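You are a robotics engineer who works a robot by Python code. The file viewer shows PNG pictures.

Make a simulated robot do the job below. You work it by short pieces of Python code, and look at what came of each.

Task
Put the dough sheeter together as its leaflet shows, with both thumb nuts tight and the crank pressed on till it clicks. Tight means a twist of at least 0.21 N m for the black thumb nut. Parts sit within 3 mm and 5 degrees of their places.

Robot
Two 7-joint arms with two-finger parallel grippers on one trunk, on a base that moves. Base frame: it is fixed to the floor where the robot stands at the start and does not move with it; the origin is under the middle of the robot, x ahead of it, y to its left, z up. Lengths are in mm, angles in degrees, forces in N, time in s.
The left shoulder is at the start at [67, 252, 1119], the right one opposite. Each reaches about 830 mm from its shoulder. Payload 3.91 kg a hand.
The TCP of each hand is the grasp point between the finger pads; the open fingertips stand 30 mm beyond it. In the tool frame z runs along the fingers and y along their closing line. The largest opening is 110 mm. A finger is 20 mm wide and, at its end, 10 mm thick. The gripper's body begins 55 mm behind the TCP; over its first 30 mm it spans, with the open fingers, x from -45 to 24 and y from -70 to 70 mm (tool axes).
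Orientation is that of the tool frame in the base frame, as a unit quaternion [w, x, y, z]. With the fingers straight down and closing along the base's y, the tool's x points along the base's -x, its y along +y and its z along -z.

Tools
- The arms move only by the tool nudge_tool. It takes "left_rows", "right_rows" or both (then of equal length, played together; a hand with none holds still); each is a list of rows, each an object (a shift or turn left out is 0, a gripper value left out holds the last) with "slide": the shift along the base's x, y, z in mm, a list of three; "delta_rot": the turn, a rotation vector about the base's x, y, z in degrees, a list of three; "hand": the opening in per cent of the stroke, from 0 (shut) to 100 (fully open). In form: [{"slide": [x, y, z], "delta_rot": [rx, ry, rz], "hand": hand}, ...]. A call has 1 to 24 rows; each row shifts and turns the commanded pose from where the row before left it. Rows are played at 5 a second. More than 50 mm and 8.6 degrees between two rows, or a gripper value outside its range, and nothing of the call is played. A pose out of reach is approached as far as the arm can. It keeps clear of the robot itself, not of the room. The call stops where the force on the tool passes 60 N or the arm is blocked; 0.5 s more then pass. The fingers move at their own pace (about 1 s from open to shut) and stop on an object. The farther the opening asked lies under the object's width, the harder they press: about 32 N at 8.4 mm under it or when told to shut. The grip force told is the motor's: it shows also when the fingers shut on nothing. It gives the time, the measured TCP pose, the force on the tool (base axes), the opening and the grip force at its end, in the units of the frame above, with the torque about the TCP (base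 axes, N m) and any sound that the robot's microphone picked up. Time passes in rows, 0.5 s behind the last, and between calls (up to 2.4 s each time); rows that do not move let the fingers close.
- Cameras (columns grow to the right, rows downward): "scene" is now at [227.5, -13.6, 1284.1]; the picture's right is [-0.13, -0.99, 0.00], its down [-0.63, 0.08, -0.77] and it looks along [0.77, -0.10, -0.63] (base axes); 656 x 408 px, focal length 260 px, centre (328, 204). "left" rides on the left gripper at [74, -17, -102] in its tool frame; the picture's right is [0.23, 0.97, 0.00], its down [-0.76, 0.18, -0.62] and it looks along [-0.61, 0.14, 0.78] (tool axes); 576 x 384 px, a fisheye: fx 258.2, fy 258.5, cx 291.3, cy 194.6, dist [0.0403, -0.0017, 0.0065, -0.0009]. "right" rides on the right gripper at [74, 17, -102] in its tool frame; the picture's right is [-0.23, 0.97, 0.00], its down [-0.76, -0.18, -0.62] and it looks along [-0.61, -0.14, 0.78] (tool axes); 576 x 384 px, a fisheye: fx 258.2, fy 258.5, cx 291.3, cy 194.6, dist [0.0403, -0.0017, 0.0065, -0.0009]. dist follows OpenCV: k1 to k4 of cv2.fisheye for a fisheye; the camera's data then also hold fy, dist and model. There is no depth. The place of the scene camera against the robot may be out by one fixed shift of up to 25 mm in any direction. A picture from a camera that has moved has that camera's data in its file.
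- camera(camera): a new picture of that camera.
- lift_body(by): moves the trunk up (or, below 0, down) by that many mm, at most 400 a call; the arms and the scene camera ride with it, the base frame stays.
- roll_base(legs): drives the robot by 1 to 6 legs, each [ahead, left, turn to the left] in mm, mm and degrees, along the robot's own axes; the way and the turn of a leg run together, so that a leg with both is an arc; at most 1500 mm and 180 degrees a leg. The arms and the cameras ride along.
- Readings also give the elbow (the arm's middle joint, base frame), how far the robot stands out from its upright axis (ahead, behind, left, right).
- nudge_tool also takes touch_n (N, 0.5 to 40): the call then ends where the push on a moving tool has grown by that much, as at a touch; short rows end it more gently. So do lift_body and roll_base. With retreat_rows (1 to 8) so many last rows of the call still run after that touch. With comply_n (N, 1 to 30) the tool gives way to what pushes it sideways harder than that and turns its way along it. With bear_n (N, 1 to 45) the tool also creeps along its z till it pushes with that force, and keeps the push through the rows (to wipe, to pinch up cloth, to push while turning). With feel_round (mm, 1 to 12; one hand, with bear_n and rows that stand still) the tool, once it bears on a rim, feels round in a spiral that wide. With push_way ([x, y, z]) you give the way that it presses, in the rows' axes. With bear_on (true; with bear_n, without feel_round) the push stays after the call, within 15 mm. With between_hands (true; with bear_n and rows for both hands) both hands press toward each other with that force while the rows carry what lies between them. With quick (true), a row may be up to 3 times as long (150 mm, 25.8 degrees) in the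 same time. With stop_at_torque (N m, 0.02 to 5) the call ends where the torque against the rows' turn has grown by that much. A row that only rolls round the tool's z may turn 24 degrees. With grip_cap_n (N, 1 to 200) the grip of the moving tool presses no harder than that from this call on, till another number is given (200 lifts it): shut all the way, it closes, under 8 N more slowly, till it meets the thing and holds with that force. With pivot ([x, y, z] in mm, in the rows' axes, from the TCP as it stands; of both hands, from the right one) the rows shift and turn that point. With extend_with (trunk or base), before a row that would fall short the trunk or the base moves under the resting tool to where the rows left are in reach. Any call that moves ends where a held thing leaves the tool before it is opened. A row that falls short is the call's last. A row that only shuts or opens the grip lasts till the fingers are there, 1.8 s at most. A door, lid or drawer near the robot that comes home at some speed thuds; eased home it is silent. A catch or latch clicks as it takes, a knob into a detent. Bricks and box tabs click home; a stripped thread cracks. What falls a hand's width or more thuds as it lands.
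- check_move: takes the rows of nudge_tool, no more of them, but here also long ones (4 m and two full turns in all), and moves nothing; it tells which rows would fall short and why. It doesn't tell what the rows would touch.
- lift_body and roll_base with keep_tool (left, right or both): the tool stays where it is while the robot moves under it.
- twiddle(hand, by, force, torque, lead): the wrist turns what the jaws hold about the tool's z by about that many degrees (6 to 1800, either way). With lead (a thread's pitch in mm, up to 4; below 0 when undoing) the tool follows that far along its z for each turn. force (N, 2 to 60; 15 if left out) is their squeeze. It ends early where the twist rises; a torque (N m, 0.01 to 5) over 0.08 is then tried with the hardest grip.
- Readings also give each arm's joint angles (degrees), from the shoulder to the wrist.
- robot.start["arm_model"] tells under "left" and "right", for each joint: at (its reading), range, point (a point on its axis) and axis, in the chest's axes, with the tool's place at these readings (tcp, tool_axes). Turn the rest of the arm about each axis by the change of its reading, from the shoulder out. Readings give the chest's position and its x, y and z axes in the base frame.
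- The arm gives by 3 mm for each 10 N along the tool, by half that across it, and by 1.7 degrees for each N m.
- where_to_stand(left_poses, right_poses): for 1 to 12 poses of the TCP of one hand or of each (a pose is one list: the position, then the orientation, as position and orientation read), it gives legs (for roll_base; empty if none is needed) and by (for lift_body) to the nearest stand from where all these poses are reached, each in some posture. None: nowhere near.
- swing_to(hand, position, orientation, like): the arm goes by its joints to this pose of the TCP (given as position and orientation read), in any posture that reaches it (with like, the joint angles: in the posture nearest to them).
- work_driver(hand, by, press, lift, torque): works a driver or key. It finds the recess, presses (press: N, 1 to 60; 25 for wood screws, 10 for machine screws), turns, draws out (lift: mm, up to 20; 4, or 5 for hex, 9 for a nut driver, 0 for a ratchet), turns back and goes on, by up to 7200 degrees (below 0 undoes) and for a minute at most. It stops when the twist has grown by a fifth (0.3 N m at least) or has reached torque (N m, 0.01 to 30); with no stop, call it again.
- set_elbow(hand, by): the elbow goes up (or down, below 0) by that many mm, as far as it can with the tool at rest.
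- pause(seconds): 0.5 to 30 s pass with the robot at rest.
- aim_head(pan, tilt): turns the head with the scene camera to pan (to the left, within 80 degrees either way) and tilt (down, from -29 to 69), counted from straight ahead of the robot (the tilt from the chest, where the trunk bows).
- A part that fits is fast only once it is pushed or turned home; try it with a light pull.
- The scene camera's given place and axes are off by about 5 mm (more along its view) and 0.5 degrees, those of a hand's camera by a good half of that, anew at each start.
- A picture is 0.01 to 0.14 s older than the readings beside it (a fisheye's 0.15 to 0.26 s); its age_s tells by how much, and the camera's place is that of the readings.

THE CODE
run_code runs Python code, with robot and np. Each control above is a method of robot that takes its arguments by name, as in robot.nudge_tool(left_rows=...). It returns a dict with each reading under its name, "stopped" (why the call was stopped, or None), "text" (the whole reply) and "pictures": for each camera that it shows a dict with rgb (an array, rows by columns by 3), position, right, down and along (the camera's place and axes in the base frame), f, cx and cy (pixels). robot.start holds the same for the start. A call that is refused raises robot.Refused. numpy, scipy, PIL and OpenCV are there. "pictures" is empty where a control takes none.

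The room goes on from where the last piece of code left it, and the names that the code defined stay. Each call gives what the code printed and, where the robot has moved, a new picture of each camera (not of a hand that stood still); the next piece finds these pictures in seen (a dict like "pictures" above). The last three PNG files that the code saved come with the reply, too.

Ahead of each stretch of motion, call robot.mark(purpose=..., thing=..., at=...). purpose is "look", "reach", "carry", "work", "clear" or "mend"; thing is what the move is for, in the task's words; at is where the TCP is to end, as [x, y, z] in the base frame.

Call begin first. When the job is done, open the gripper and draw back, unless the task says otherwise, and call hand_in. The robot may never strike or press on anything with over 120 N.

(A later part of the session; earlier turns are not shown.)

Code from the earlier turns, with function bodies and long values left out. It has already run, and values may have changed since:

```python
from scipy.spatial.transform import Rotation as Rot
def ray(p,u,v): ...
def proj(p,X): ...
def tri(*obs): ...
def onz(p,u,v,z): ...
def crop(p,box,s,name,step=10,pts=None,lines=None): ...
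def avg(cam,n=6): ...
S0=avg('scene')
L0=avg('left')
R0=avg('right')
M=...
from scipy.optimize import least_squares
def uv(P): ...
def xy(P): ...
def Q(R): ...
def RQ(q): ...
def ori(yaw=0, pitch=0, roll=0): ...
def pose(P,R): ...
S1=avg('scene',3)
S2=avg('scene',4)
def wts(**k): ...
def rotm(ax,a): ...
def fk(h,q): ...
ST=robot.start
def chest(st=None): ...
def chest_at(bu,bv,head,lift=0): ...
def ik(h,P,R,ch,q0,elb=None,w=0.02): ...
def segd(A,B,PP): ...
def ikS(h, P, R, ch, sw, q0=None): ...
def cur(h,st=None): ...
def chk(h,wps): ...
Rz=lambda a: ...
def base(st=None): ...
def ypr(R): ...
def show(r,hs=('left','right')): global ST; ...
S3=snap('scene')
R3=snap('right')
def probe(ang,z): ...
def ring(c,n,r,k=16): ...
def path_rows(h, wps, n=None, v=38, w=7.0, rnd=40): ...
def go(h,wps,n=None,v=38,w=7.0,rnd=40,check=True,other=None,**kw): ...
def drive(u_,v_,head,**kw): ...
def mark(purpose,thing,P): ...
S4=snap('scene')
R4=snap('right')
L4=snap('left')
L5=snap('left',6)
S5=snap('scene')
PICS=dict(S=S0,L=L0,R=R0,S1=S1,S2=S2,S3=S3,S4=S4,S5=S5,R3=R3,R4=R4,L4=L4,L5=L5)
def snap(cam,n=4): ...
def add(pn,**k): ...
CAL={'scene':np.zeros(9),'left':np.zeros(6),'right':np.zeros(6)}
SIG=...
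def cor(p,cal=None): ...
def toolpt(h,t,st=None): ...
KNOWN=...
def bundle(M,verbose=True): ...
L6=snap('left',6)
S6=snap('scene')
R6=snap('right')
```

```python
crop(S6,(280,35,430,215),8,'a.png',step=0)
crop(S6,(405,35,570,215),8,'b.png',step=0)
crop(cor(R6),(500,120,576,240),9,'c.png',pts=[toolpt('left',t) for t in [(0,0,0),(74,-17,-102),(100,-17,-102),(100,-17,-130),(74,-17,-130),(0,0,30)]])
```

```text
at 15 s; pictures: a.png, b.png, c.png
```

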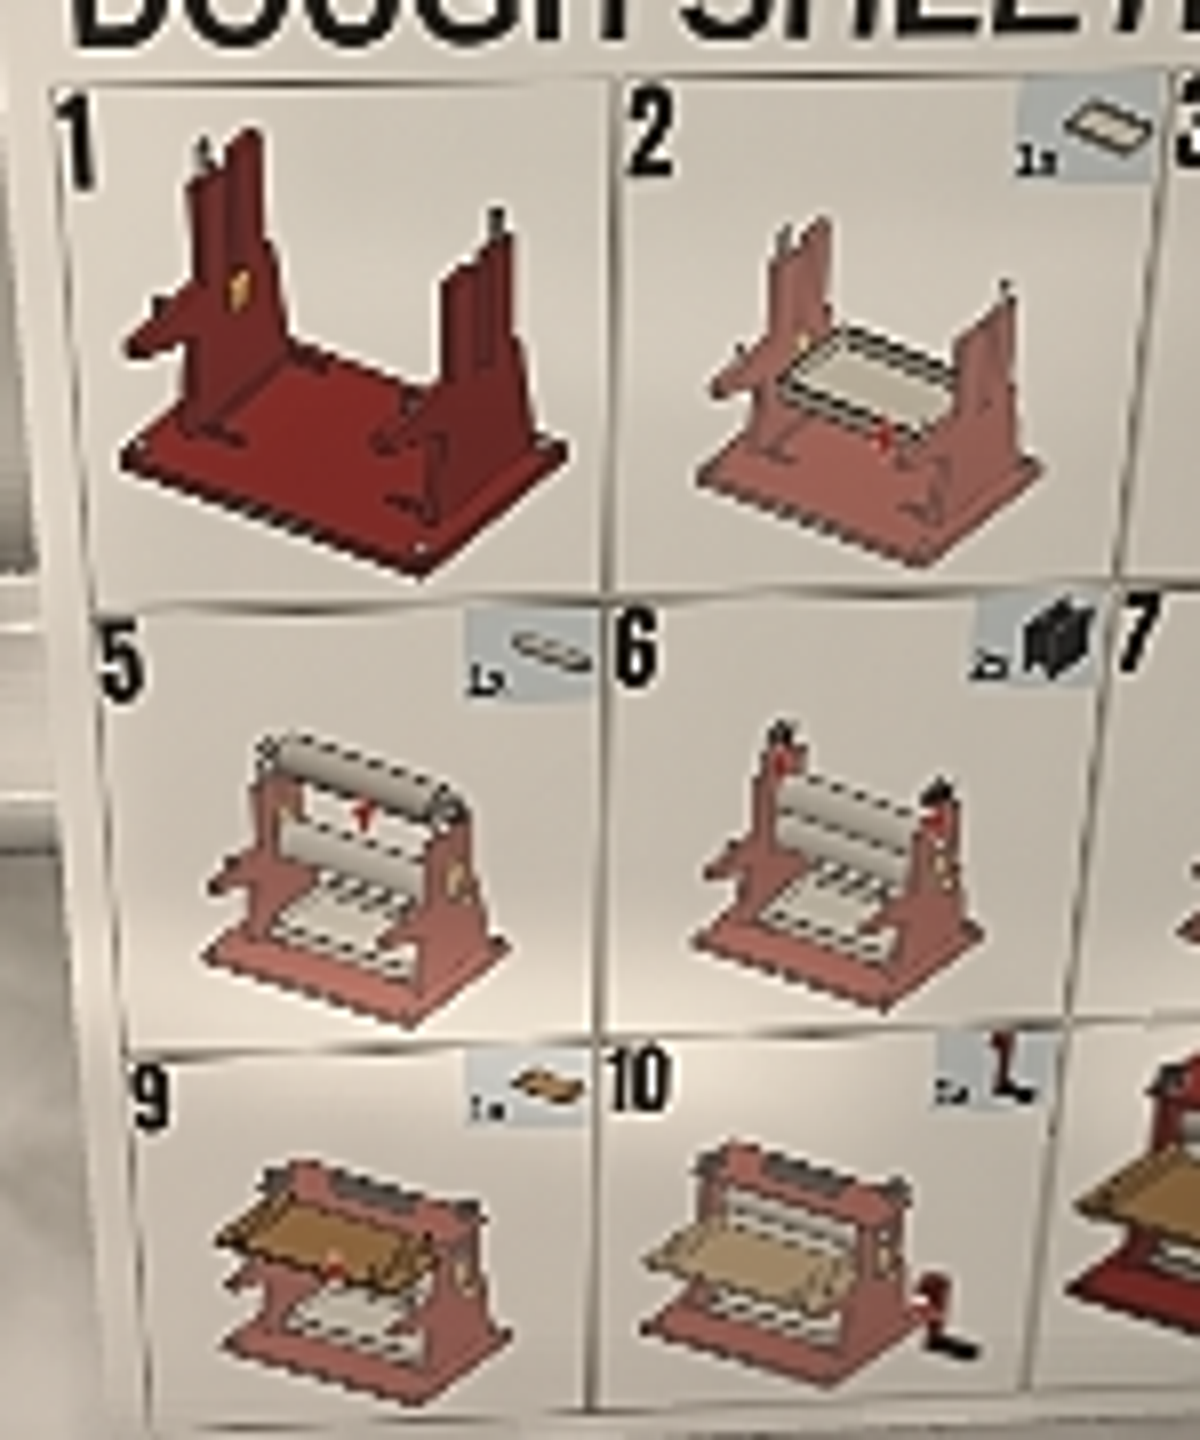

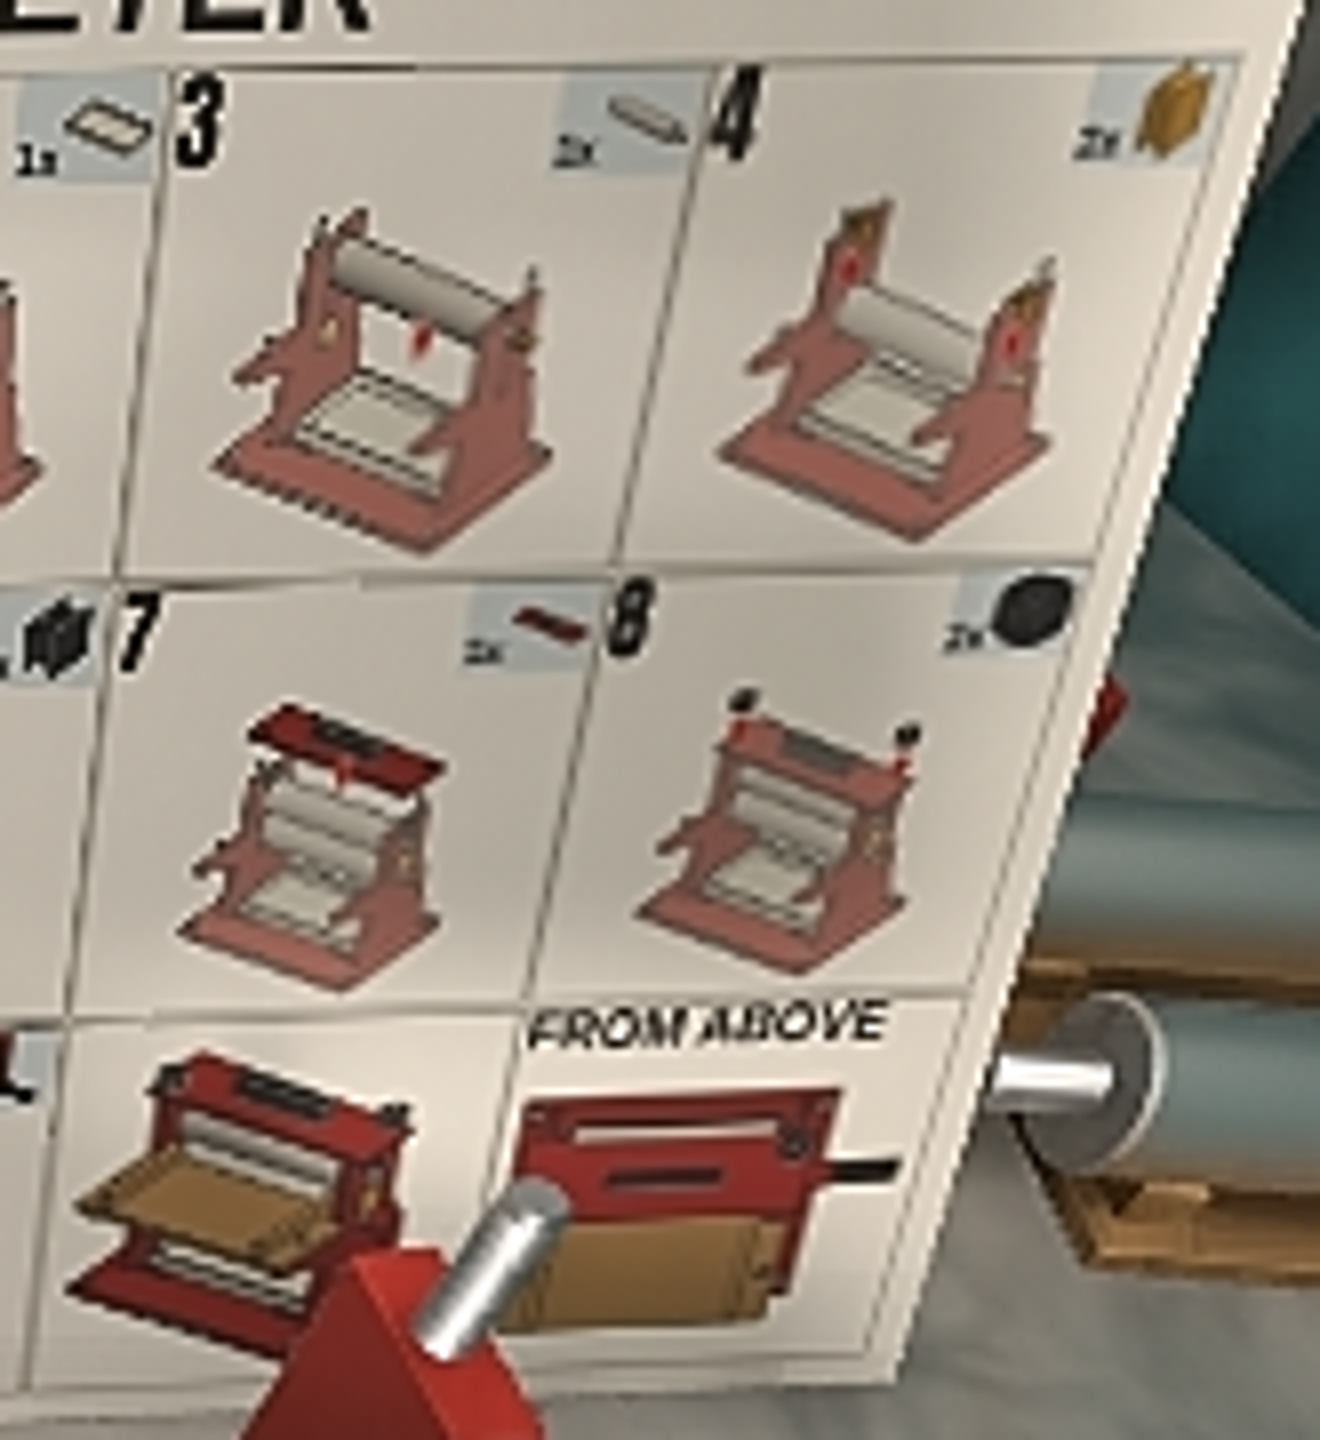

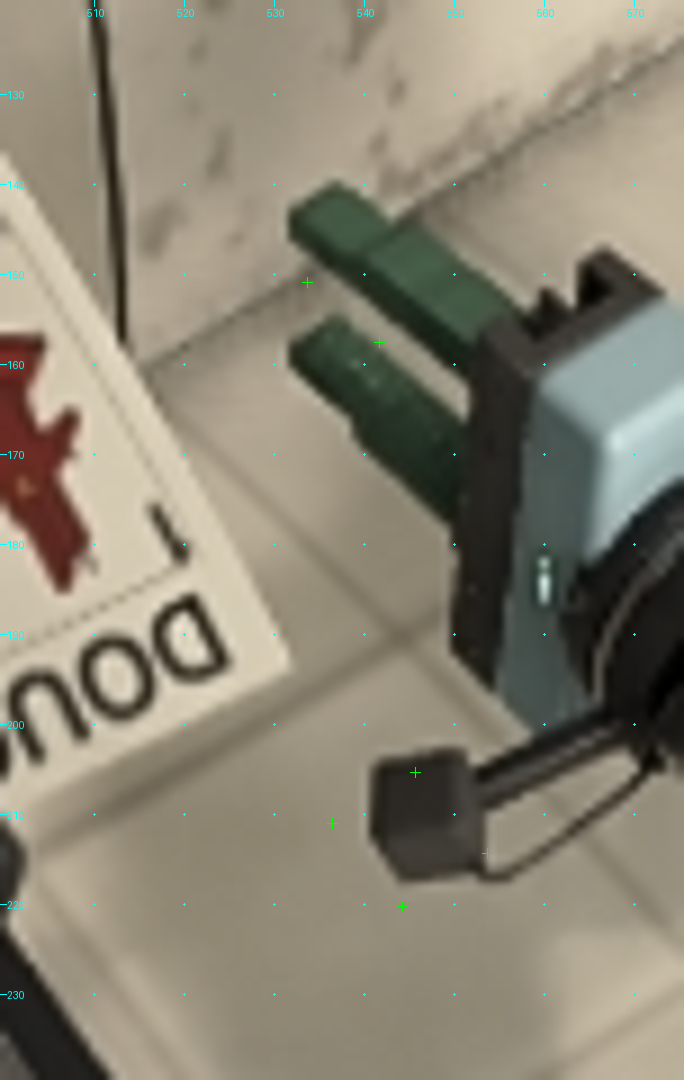

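```python
PICS.update(S6=S6,L6=L6,R6=R6)
add('S6',leafTL=(277.2,19.5),seam=(231.3,112.8),trayFL=(254.7,136.5),trayBL=(254.3,108.7),blackL=(257,151.5),brassL=(262,185.7),postLB_bl=(212.7,218.8),postLB_br=(225.5,217.3),postLB_fl=(209.5,247.5),postLB_fr=(223.2,245.5),postLF_bl=(206.3,269.5),postLF_br=(221.2,267.5),postLF_fl=(201.5,307),postLF_fr=(217.3,304.7),studL_top=(198.7,275.7),pinL_top=(227.2,396.3),leafBL=(293.8,217.3),ribLB=(288.5,269),ribLF=(294.2,354.5),studR_top=(471.6,185.1),postRB_bl=(449.2,191.3),postRB_br=(459.2,190.4),postRB_fl=(461.4,215.7),postRB_fr=(473,214.6),postRF_bl=(470.9,234.4),postRF_br=(483.6,232.6),postRF_fl=(487.6,264.6),postRF_fr=(501.2,262.6),pinR_top=(492.3,348.2),boltR=(459,368.6),baseFR=(469.8,380.8),armR_fl=(500.1,403.5),armR_fr=(512.5,401.1),nutL=(521.2,236.6),nutR=(592.3,228.8),holeL=(571.4,309.1),boardFL=(588.5,349.9),boardBL=(542,277.9),brassR=(538.5,325.9),leafBR=(516.1,207.3))
add('L6',seam=(145.8,91.5),trayFL=(263.2,54.4),trayBL=(156.6,39.8),blackL=(320.6,63.2),brassL=(421.5,85.2))
add('R6',leafTL=(531.9,193.7))
add('S',postLF_br=(78.3,254.7),postLF_fl=(58.5,278.8),postLF_fr=(73.2,274.3))
KNOWN+= [('S6',toolpt('left',(0,27,29.5)),(222,104),1.),('R6',toolpt('left',(0,0,30)),(533.9,150.3),1.)]
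X=bundle(M)
```

```text
scene [ 6.83 -1.52  9.56  0.04  0.39 -0.55  7.96 -3.06 -7.46] +- [1.43 1.5  1.28 0.04 0.04 0.03 0.82 1.5  1.51]
left [-3.69  3.63  1.95 -0.06  0.16  0.24] +- [0.66 0.87 0.84 0.09 0.07 0.06]
right [-3.38  0.01  0.5   0.07 -0.08  0.14] +- [1.23 1.   1.   0.08 0.09 0.06]
known [-1.13  0.02 -3.14 -0.1  -0.62  0.34 -1.31  0.47 -1.23  0.4   0.66  0.09]
studL_top [ 491.1   43.3 1072.7] [0.4 0.6 1. ] {'S': 0.5, 'L': 0.3, 'R': 0.8, 'S2': 0.1, 'S4': 0.1, 'R3': 0.4, 'S6': 0.2}
studR_top [ 539.7 -189.5 1073.1] [0.6 0.5 1. ] {'S': 0.0, 'L': 0.6, 'S2': 0.2, 'S4': 0.5, 'L4': 0.6, 'S6': 0.2}
pinL_top [421.9  44.1 987.4] [0.4 0.6 1.2] {'S': 0.6, 'L': 0.2, 'R': 0.4, 'S2': 0.9, 'S4': 0.3, 'R3': 0.6, 'S6': 0.2}
pinR_top [ 419.  -187.7  989.1] [0.5 0.5 1.1] {'S': 0.6, 'L': 0.6, 'R': 0.6, 'S2': 0.3, 'S4': 0.1, 'R3': 1.1, 'S6': 0.3}
boltR [ 408.9 -204.9  867.9] [0.6 0.6 1.3] {'S': 0.4, 'L': 1.1, 'R': 0.1, 'S2': 0.3, 'S4': 0.3, 'R3': 0.6, 'S6': 0.1}
boltL [411.5  61.  869.7] [0.7 1.3 2.3] {'L': 0.9, 'R': 0.5, 'S2': 0.4, 'R3': 0.6}
baseFR [ 394.8 -215.5  860.7] [0.6 0.6 1.3] {'S': 0.2, 'R': 0.6, 'S2': 0.4, 'S4': 0.2, 'R3': 0.7, 'S6': 0.2}
holeL [ 450.6 -402.6  861.6] [0.8 0.9 1.5] {'S': 0.3, 'L': 0.7, 'R': 0.3, 'R4': 0.3, 'S6': 0.3}
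boardFL [ 401.1 -390.4  859.7] [0.7 0.9 1.4] {'S': 0.3, 'L': 0.2, 'R': 0.4, 'R4': 0.1, 'S6': 0.4}
boardBL [ 499.7 -391.1  859.5] [1.  0.8 1.6] {'S': 0.7, 'L': 0.2, 'R': 0.8, 'R4': 0.3, 'S6': 0.8}
nutR [ 563.4 -526.6  869.3] [1.1 1.1 1.5] {'S': 0.4, 'L': 0.6, 'R': 0.4, 'R4': 0.5, 'S6': 0.2}
nutL [ 569.  -395.3  868.9] [1.  0.8 1.5] {'S': 0.3, 'R': 0.4, 'R4': 0.4, 'S6': 0.1}
brassR [ 436.7 -324.2  882.6] [0.7 0.8 1.4] {'S': 1.6, 'L': 0.4, 'R': 0.8, 'R4': 0.3, 'S6': 0.1}
brassL [737.3  32.1 881.3] [0.5 0.4 1.1] {'S': 0.4, 'L': 0.3, 'R': 0.9, 'L4': 0.3, 'S6': 0.5, 'L6': 0.1}
blackL [840.9  43.9 872.4] [0.6 0.4 1.3] {'S': 0.6, 'L': 0.3, 'R': 1.8, 'L4': 0.4, 'L5': 0.9, 'S6': 1.1, 'L6': 0.2}
leafBL [678.3 -19.2 852.8] [1.1 0.8 1.7] {'S': 0.3, 'L': 1.0, 'R': 0.4, 'S2': 0.4, 'S4': 0.3, 'L4': 0.3, 'R3': 0.3, 'S6': 0.1}
postLB_fl [ 526.6   47.7 1048.7] [0.6 0.7 1.1] {'S': 0.1, 'L': 0.8, 'R': 0.5, 'S2': 0.4, 'S4': 0.6, 'R3': 0.8, 'S6': 0.1}
postLB_br [ 556.    36.7 1048.1] [0.7 0.8 1.1] {'S': 0.3, 'L': 0.5, 'R': 0.5, 'S2': 0.5, 'S4': 0.3, 'R3': 0.8, 'S6': 0.5}
postRF_fl [ 475.  -183.2 1047.2] [0.6 0.6 1. ] {'S': 0.7, 'L': 1.0, 'R': 0.5, 'S2': 1.0, 'S4': 0.7, 'R3': 0.9, 'S6': 0.8}
postRF_br [ 503.5 -194.2 1048.2] [0.6 0.5 1. ] {'S': 0.5, 'L': 0.6, 'R': 1.7, 'S2': 0.4, 'S4': 0.1, 'L4': 0.7, 'R3': 0.6, 'S6': 0.1}
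armR_fl [ 379.7 -181.6  972. ] [0.5 0.6 1.1] {'S': 0.6, 'L': 0.9, 'R': 1.1, 'S2': 0.5, 'S4': 0.8, 'S6': 0.2}
armL_fr [382.4  39.1 971.2] [0.5 0.9 1.6] {'S': 0.3, 'L': 0.4, 'R': 1.1, 'S2': 0.1}
baseFL [398.8  73.  861.1] [0.8 1.2 2.6] {'S2': 0.3, 'S4': 0.5, 'R3': 0.4}
postLB_bl [ 556.1   47.8 1048.9] [0.6 0.7 1.1] {'S2': 0.3, 'S4': 0.2, 'L4': 0.7, 'R3': 0.9, 'S6': 0.1}
postLB_fr [ 526.8   36.6 1048.2] [0.7 0.8 1.2] {'S2': 0.2, 'S4': 0.4, 'S6': 0.3}
postLF_fl [ 477.2   48.7 1048. ] [0.5 0.6 1. ] {'S2': 0.2, 'S4': 0.2, 'R3': 0.7, 'S6': 0.0, 'S': 0.3}
postLF_fr [ 477.    37.3 1047.7] [0.5 0.6 1.1] {'S2': 0.2, 'S4': 0.3, 'S6': 0.0, 'S': 0.4}
postRF_fr [ 474.4 -194.2 1048. ] [0.6 0.6 1.1] {'S2': 0.4, 'S4': 0.0, 'R3': 1.0, 'S6': 0.2}
postRF_bl [ 504.2 -182.8 1047.7] [0.9 0.7 1.3] {'S2': 0.7, 'S4': 0.9, 'R3': 0.8, 'S6': 0.5}
postRB_fl [ 524.  -183.  1048.1] [0.7 0.6 1.1] {'S2': 0.3, 'S4': 0.7, 'L4': 0.1, 'S6': 0.0}
postRB_fr [ 522.9 -193.9 1048.8] [0.7 0.6 1.1] {'S2': 0.4, 'S4': 0.4, 'L4': 0.2, 'S6': 0.1}
postRB_bl [ 553.  -183.8 1048.6] [1.3 0.6 1.3] {'S2': 0.2, 'S4': 0.6, 'S6': 0.4}
armR_fr [ 379.3 -193.   971.8] [0.5 0.7 1.3] {'S2': 0.5, 'S4': 0.3, 'S6': 0.4}
armL_fl [387.1  53.2 965.2] [1.4 2.3 3.6] {'S2': 0.2, 'R3': 0.4}
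ribLB [574.2  -3.3 867.2] [1.3 0.9 2.5] {'S2': 0.3, 'S4': 0.3, 'S6': 0.1}
ribLF [458.   -1.8 866.1] [0.6 0.7 2. ] {'S2': 0.3, 'S4': 0.6, 'S6': 0.1}
ribRB [ 573.9 -144.   865.5] [2.4 0.8 3.2] {'S2': 0.0, 'S4': 0.0}
ribRF [ 455.9 -142.   868.6] [1.6 0.7 3. ] {'S2': 0.1, 'S4': 0.1}
trayFL [895.5  48.2 872.3] [0.6 0.5 1.3] {'S2': 0.7, 'S5': 0.3, 'L4': 1.1, 'L5': 0.7, 'S6': 0.3, 'L6': 0.2}
trayBL [1003.9   48.1  872.1] [1.1 0.7 1.8] {'S2': 0.5, 'S5': 0.3, 'L4': 0.4, 'L5': 0.5, 'S6': 0.8, 'L6': 0.5}
seam [1027.5  112.4  849.7] [1.  0.8 1.5] {'S2': 0.3, 'S5': 0.3, 'L5': 0.6, 'S': 0.3, 'S6': 0.2, 'L6': 0.2}
leafTR [ 775.2 -446.2 1118.3] [3.4 1.2 1.6] {'S4': 1.1, 'R4': 2.1, 'S': 0.1}
leafBR [ 633.6 -435.1  857.6] [1.5 1.1 1.9] {'S4': 0.7, 'R4': 0.0, 'S': 0.2, 'S6': 0.4}
leafTL [ 829.5  -33.  1114.2] [0.6 0.6 1. ] {'S5': 0.6, 'L5': 0.4, 'S': 0.7, 'S6': 0.6, 'R6': 1.5}
holeR [ 448.2 -635.1  860.9] [2.6 2.1 4.9] {'R4': 0.4, 'R': 0.4}
boardFR [ 397.9 -645.8  861.4] [1.5 1.7 2.3] {'R4': 0.3, 'S': 0.1, 'R': 0.3}
boltRB [ 579.4 -207.5  863.8] [1.  0.9 3.3] {'R4': 0.0, 'L4': 0.0}
baseBR [ 593.2 -218.2  861.5] [1.1 0.9 3.3] {'R4': 0.0, 'L4': 0.0}
rol1L [ 704.5 -488.2  882.2] [2.4 1.1 2.6] {'R4': 0.7, 'R3': 0.4, 'S': 0.2}
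rol1R [ 626.  -760.3  881.6] [2.7 2.1 2.7] {'R4': 0.2, 'R3': 0.3, 'S': 0.2}
rol2L [ 781.  -510.9  880.9] [3.  1.1 2.7] {'R4': 0.3, 'R3': 0.4, 'S': 0.1}
bridgeFR [ 902.1 -580.1  851.6] [1.9 1.8 2.4] {'R4': 0.4, 'L5': 0.2}
bridgeBR [ 977.2 -579.6  853.8] [2.2 1.8 2.5] {'R4': 0.1, 'L5': 0.0}
bridgeHR [ 966.2 -563.5  852. ] [2.2 1.7 2.5] {'R4': 0.3, 'L5': 0.2}
postLF_br [ 507.1   37.4 1047. ] [0.7 0.9 1.4] {'S6': 0.5, 'S': 0.5}
at 15 s; pictures: none, as the robot has not moved
```

```python
go('left',[((896,35,965),None),((896,6,925),ori(89.4))])
L7=snap('left',6);S7=snap('scene')
crop(cor(L7),(130,0,430,230),4,'a.png',pts=[xy((895.5,48.2,872)),xy((1003.9,48.1,872)),xy((895,0,872)),xy((894.5,-50,872)),xy((840.9,43.9,872.4))])
crop(S7,(180,0,360,180),6,'b.png')
```

```text
t 16.5 stopped: None base (np.float64(198.4), np.float64(33.4), np.float64(-21.6)) chest [ 242.7   20.2 1133.8] [0.8845, -0.0025, -0.4666] trunk [-389.0, 126.0]
  left [895.9   6.9 922.2] ypr [89.6 -0.4  0.2] F [ 0.2 -0.1  0.3] T [0.01, 0.0, -0.04] w 36.4 g 0.1 q [115.1, 23.5, -86.5, 54.3, -93.2, 90.8, -38.1] elb [ 685.2  231.7 1112.2]
  !! left joints allow a turn about the tool's z of: [130.0, -210.0]
at 17 s; pictures: scene, left, a.png, b.png
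```

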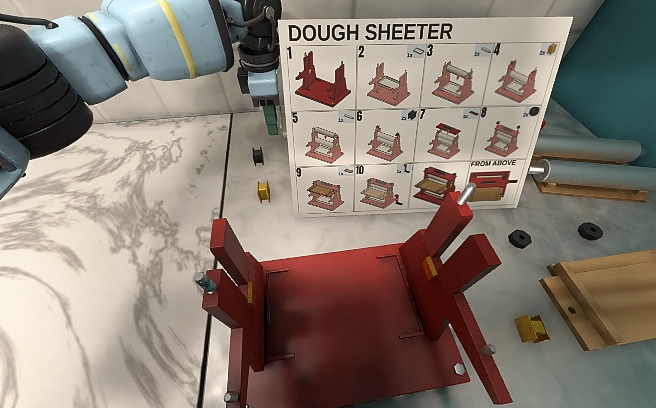

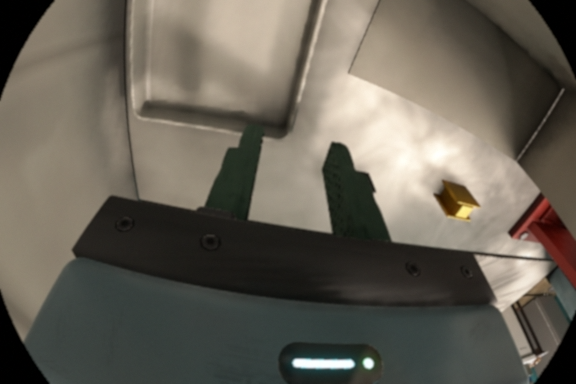

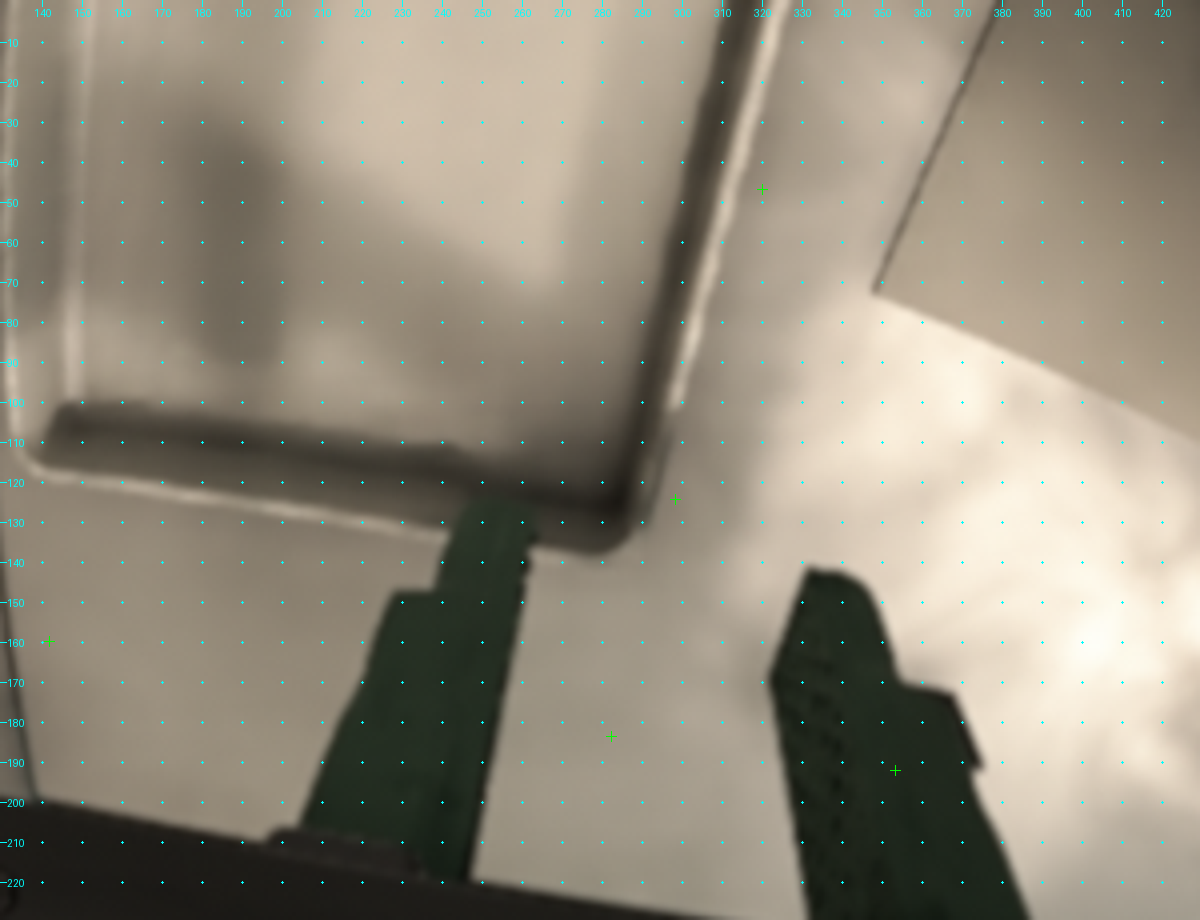

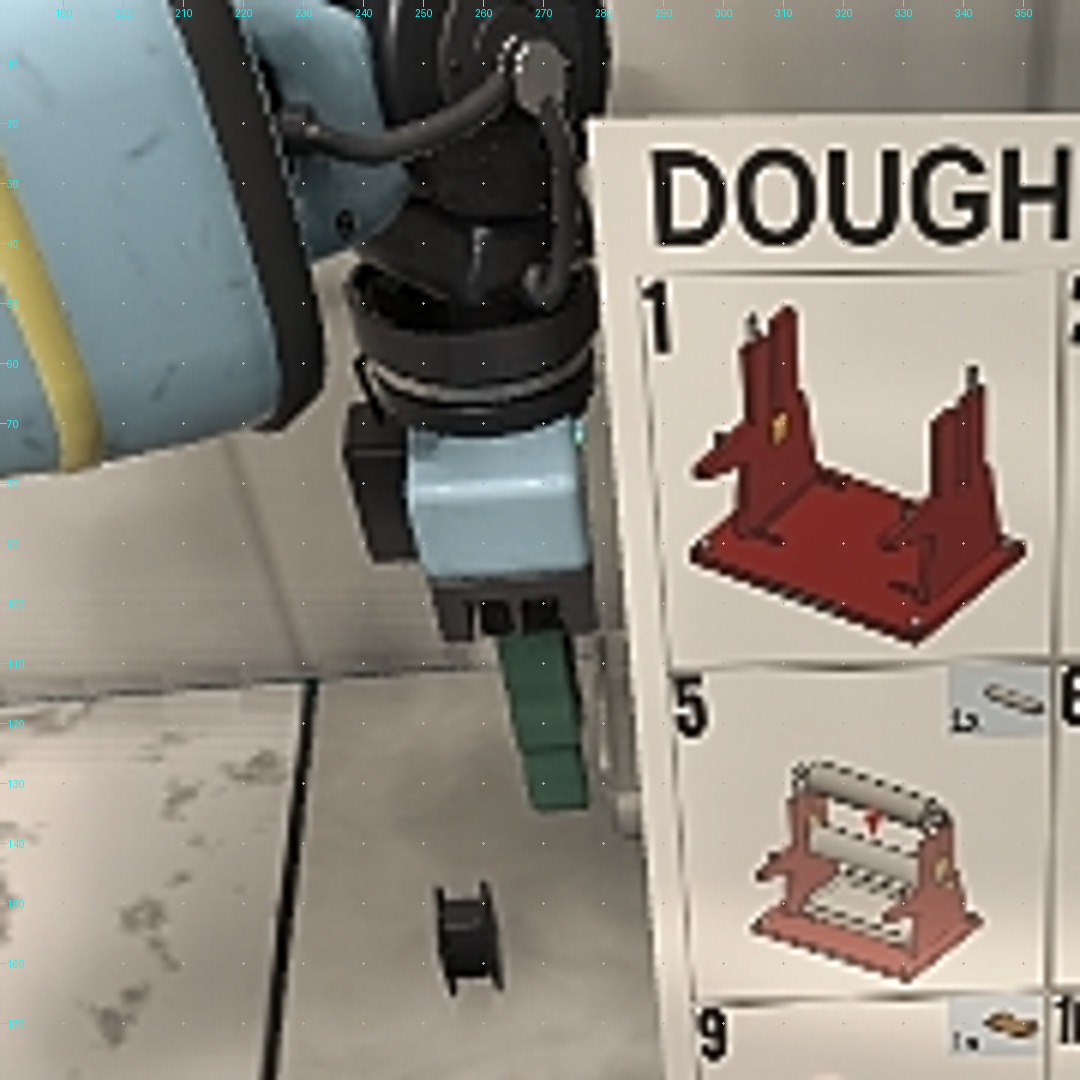

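```python
for z in (872,880,890):
    print(z,[uv(onz(cor(L7),*q,z)) for q in [(289.5,141),(131.5,117),(200,127.5),(325.5,0),(304,90),(308,60)]])
print(uv(tri((cor(L7),289.5,141),(cor(S7),280.5,134))[0]))
cp,cR=chest();p,Rt,pts=fk('left',ST['left_joint angles']);pts=pts@cR.T+cp
E,W=pts[3],pts[5];L=[(E,W)]
for s,r_ in ((0.2,45),(0.25,52),(0.45,55)): L+=ring(W+(E-W)*s,W-E,r_)
crop(cor(S7),(100,0,320,150),5,'a.png',step=0,lines=L,pts=[toolpt('left',(0,27,29.5))])
L8=snap('left',2);print(np.abs(L8['rgb'].astype(int)-L7['rgb']).mean())
```

```text
872 [array([897.9,  12.9, 872. ]), array([1009. ,   13.6,  872. ]), array([958. ,  14.4, 872. ]), array([898.4, -76.5, 872. ]), array([897.1, -22.7, 872. ]), array([899.3, -41. , 872. ])]
880 [array([898.9,   9. , 880. ]), array([1004.1,    9.6,  880. ]), array([955.8,  10.4, 880. ]), array([899.3, -75.8, 880. ]), array([898. , -24.8, 880. ]), array([900.1, -42.1, 880. ])]
890 [array([900.,   4., 890.]), array([997.9,   4.6, 890. ]), array([952.9,   5.3, 890. ]), array([900.4, -74.9, 890. ]), array([899.3, -27.4, 890. ]), array([901.1, -43.5, 890. ])]
[896.3  -0.4 877. ]
3.0851945288387346
at 17 s; pictures: a.png
```

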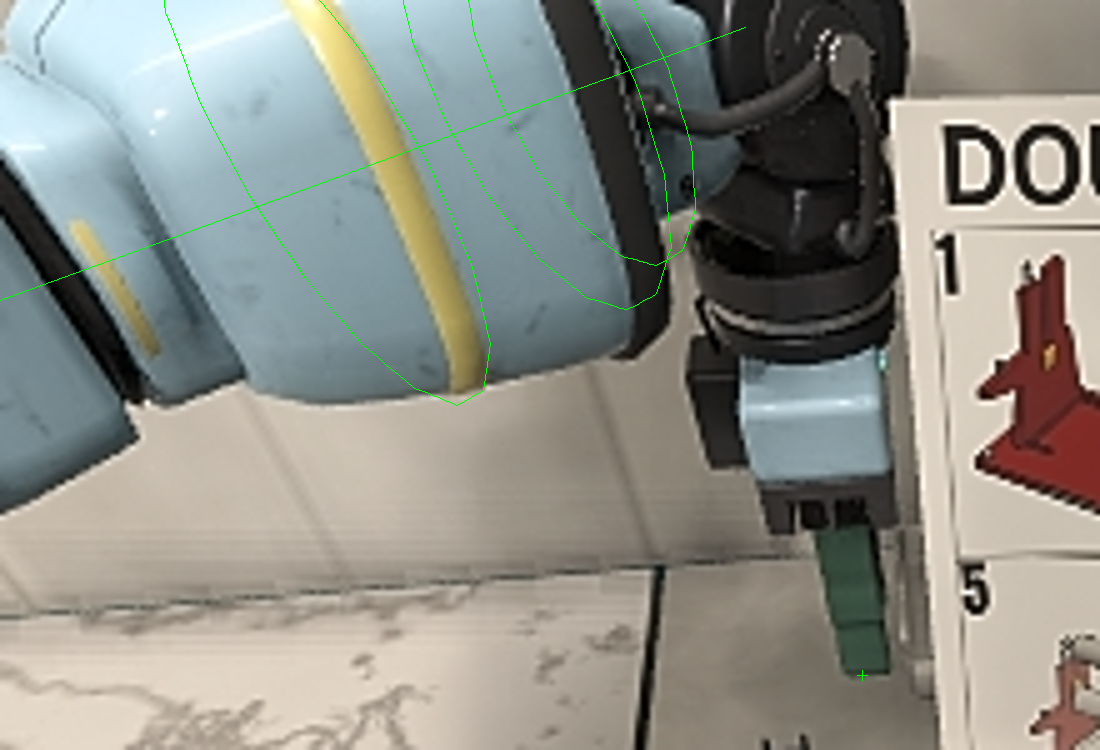

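```python
def grip(h,w_,**kw):
    r=robot.nudge_tool(**{h+'_rows':[{'hand':float(w_/110*100)}]},**kw);show(r,(h,));return r
mark('reach','tray',(899,-25,887))
go('left',[((899,-22,912),ori(90.2)),((899,-25,887.5),None)],v=20,rnd=12)
L8=snap('left',4);S8=snap('scene')
for z in (872,876):
    crop(cor(L8),(130,0,430,230),4,'a.png',pts=[xy((898,13,872)),xy((1009,13.6,872)),xy((898,-25,872)),xy((898.4,-76,872))])
crop(S8,(180,0,360,180),6,'b.png')
```

```text
t 17.9 stopped: None base (np.float64(198.2), np.float64(33.6), np.float64(-21.5)) chest [ 241.2   21.1 1134.9] [0.886, -0.0021, -0.4637] trunk [-389.0, 126.0]
  left [899.3 -25.5 901.5] ypr [90.   1.1 -0. ] F [-3.5  5.7 25.5] T [0.25, -0.42, 0.07] w 35.8 g 0.1 q [113.3, 17.0, -87.1, 46.3, -94.8, 87.5, -39.2] elb [ 678.9  192.5 1100.8]
  !! left joints allow a turn about the tool's z of: [130.0, -210.0]
at 18 s; pictures: scene, right, left, a.png, b.png
```

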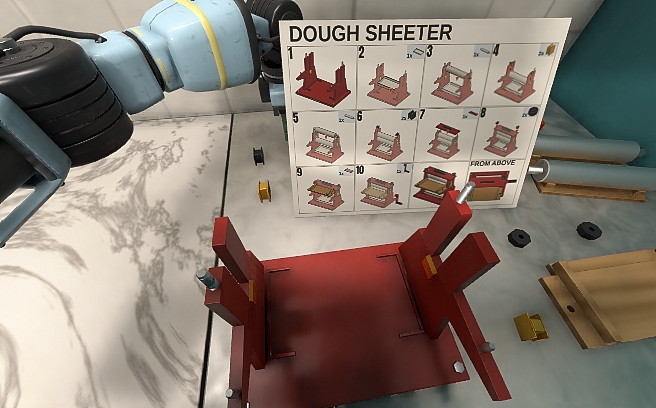

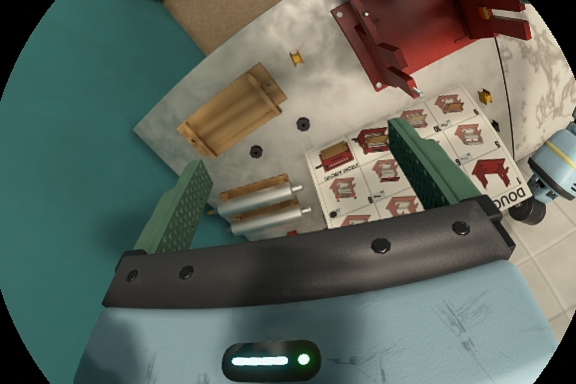

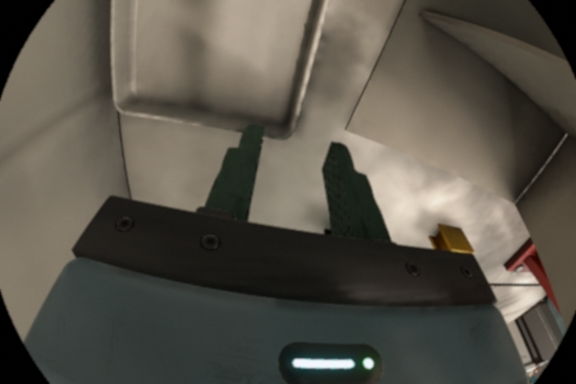

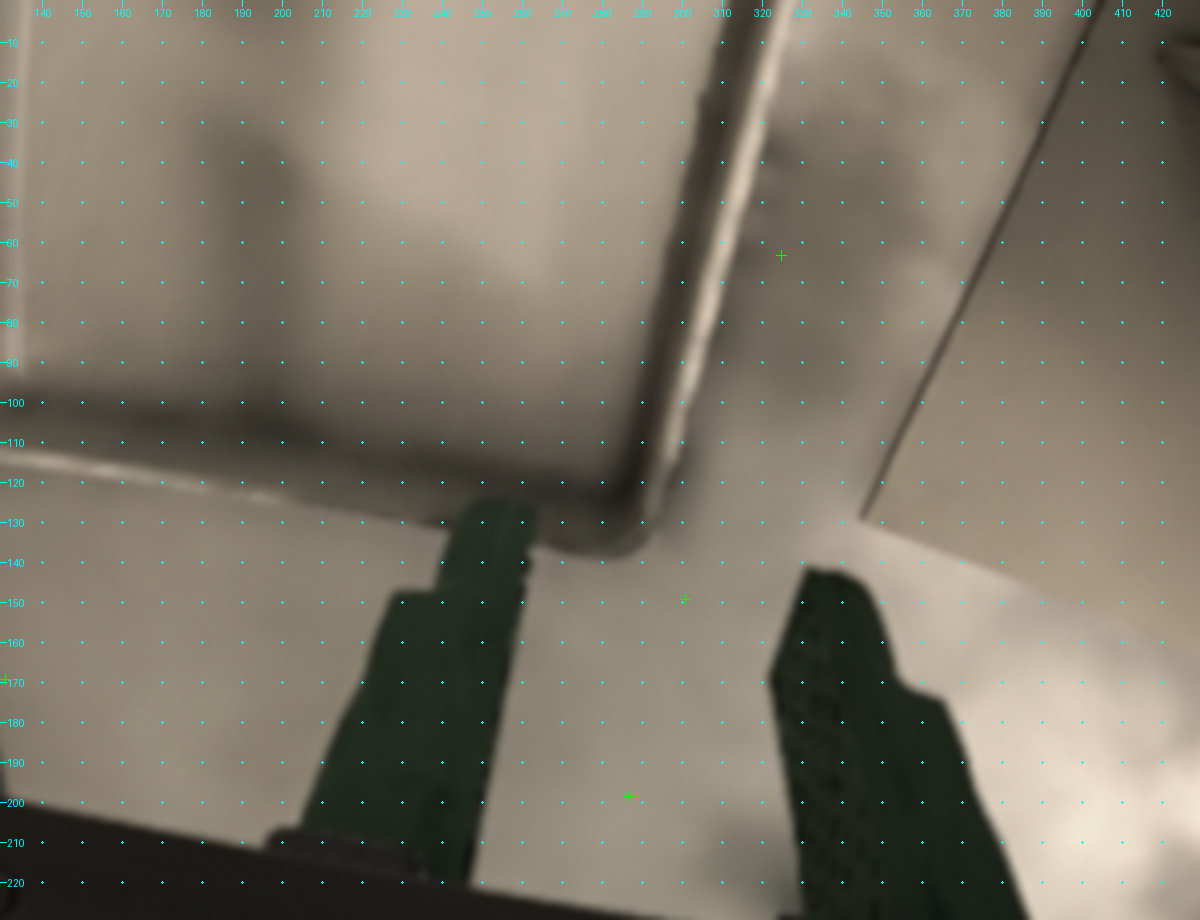

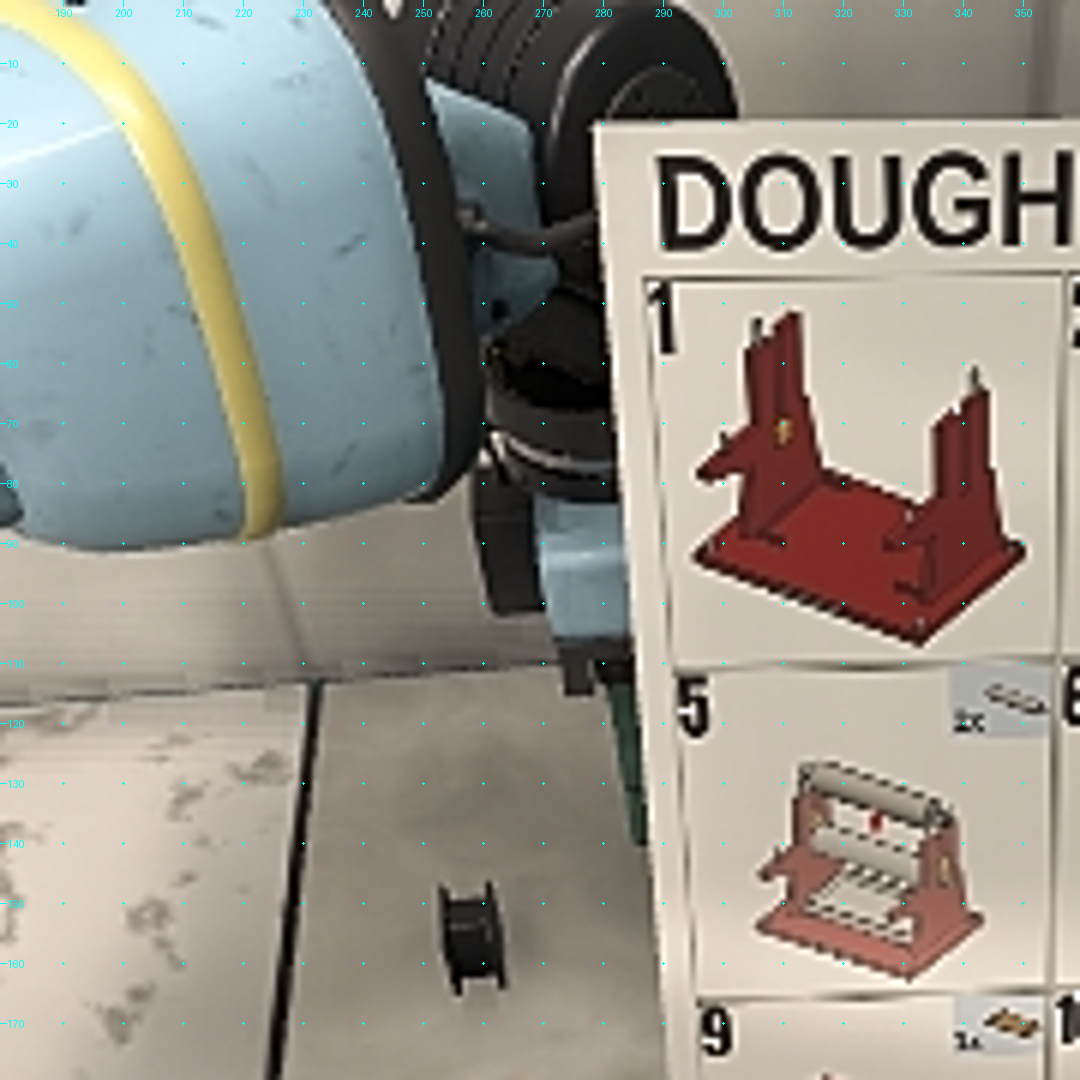

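```python
print([uv(onz(cor(L8),*q,872)) for q in [(293,141),(200,126),(326.5,0)]])
mark('mend','tray',(899,-46,888))
go('left',[((899,-25,928),None),((899,-38,932),ori(90,0,-16))],v=20,rnd=12)
L9=snap('left',4)
crop(cor(L9),(100,0,400,230),4,'a.png',pts=[xy((902,-33,872)),xy((1012,-33,872)),xy((902,-76,872))])
```

```text
[array([903.7, -29.2, 872. ]), array([958.2, -27.3, 872. ]), array([ 906.1, -106.6,  872. ])]
t 19.4 stopped: None base (np.float64(198.4), np.float64(33.5), np.float64(-21.6)) chest [ 244.    19.3 1133.5] [0.8845, -0.0026, -0.4666] trunk [-389.0, 126.0]
  left [900.3 -38.9 918.2] ypr [ 89.7  -1.3 -16.1] F [ 0.4  0.2 -0.6] T [-0.04, -0.01, 0.01] w 36.3 g 0.1 q [111.1, 23.3, -79.4, 52.8, -88.3, 81.0, -40.7] elb [ 684.2  230.  1092.8]
  !! left joints allow a turn about the tool's z of: [130.0, -210.0]
at 19 s; pictures: scene, right, left, a.png
```

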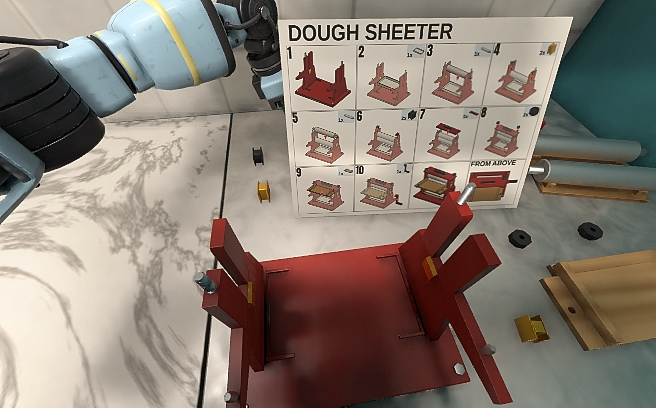

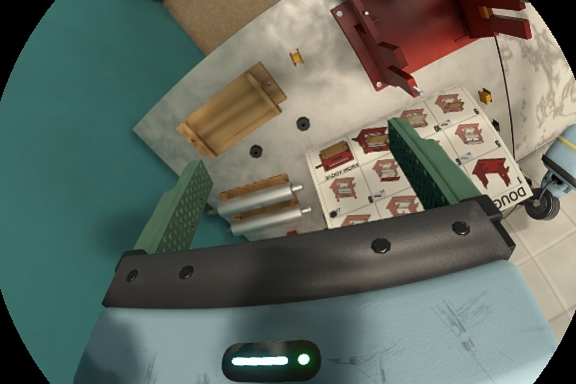

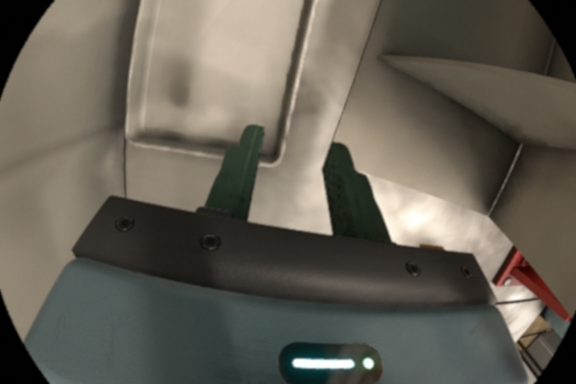

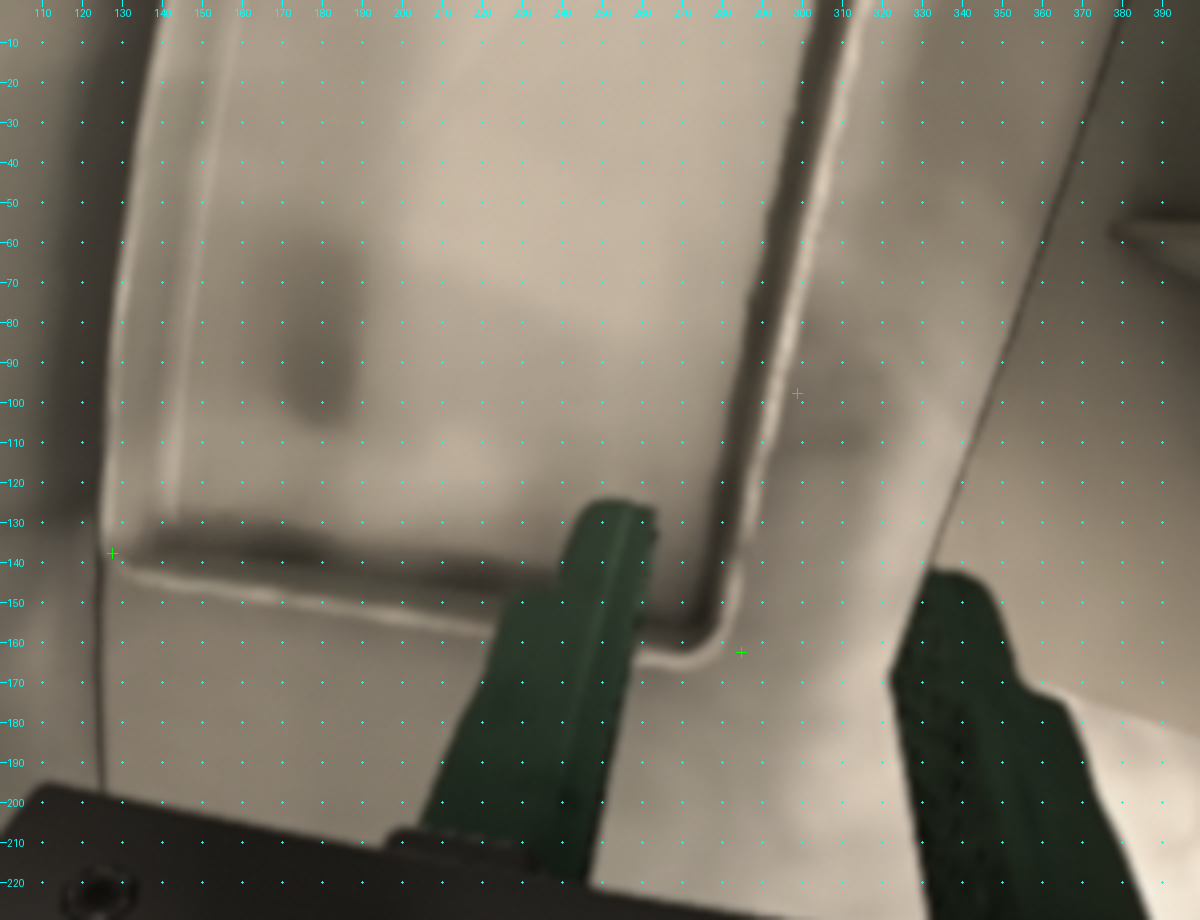

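```python
CMD={}
_cur=cur
BASIS={}
def cur(h,st=None):
    if st is None and h in BASIS: return BASIS[h]
    return _cur(h,st)
_go=go
def go(h,wps,cmd=False,n=None,v=38,w=7.0,rnd=40,check=True,other=None,extra=None,**kw):
    if cmd: BASIS[h]=CMD[h]
    try:
        rows=path_rows(h,wps,n,v,w,rnd);allr={h+'_rows':rows}
        if other:
            o='right' if h=='left' else 'left';n=max(len(rows),len(path_rows(o,other,None,v,w,rnd)))
            allr={h+'_rows':path_rows(h,wps,n,v,w,rnd),o+'_rows':path_rows(o,other,n,v,w,rnd)}
        Rl=cur(h)[1]
    finally: BASIS.clear()
    for wp in wps:
        if len(wp)>1 and wp[1] is not None: Rl=wp[1]
    if extra: allr[h+'_rows']+=extra
    N=len(allr[h+'_rows']);k=int(np.ceil(N/24));m=int(np.ceil(N/k))
    for i in range(0,N,m):
        part={a:b[i:i+m] for a,b in allr.items()}
        if check:
            t=robot.check_move(**part)['text']
            if 'every row is in reach' not in t: print('NOT MOVED',i,N,t);raise RuntimeError('short')
        r=robot.nudge_tool(**part,**kw);show(r,(h,) if not other else ('left','right'))
        if r['stopped']: break
    CMD[h]=(xy(wps[-1][0]),Rl)
    return r
def show(r,hs=('left','right')):
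    global ST
    if 'left_position' in r: ST=r
    print('t',r['t'],'stopped:',r['stopped'],'base',np.array(base()),'trunk',ST['trunk travel left (down, up)'][1])
    for h in hs:
        p,R=_cur(h)
        print(' ',h,uv(p),'ypr',ypr(R),'F',uv(ST[h+'_wrist_force']),'T',uv(np.array(ST[h+'_ft_torque'])*100)/100,'w',ST[h+'_gripper_width'],'g',ST[h+'_gripper_force'],'q',np.round(ST[h+'_joint angles']).astype(int),'elb',uv(ST[h+'_elbow']).round())
    known=set(robot.start.keys())
    for l in r['text'].split('\n'):
        if l.split(':')[0] not in known and 'joints allow' not in l: print('  !!',l)
print([uv(onz(cor(L9),*q,872)) for q in [(200,154.5),(287,125),(314,5)]])
mark('mend','tray',(905.5,-42,888))
r=go('left',[((905.5,-42,888),ori(90.7,0,-16),24)],v=14,touch_n=5)
if not r['stopped'] and abs(ST['left_wrist_force'][2])<3: grip('left',0)
```

```text
[array([958.4, -28.9, 872. ]), array([905.7, -57.6, 872. ]), array([ 905.6, -136.2,  872. ])]
t 21.0 stopped: None base [198.4  33.4 -21.6] trunk 126.0
  left [905.  -42.2 889.4] ypr [ 90.7   0.  -15.8] F [ 0.  -0.2  0.4] T [-0.01  0.02  0.02] w 24.4 g 0.0 q [109  22 -80  50 -90  78 -41] elb [ 683.  225. 1081.]
t 21.6 stopped: None base [198.4  33.4 -21.6] trunk 126.0
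  left [905.  -42.3 889.5] ypr [ 90.5  -0.  -15.8] F [-0.2 -0.3  0.4] T [-0.05  0.01 -0.07] w 2.5 g 31.5 q [109  22 -80  50 -90  78 -41] elb [ 681.  222. 1081.]
  !! left_mean force: [-0.2, -0.09, 0.04]
  !! right_mean force: [0.2, 0.29, -0.16]
at 22 s; pictures: scene, left
```

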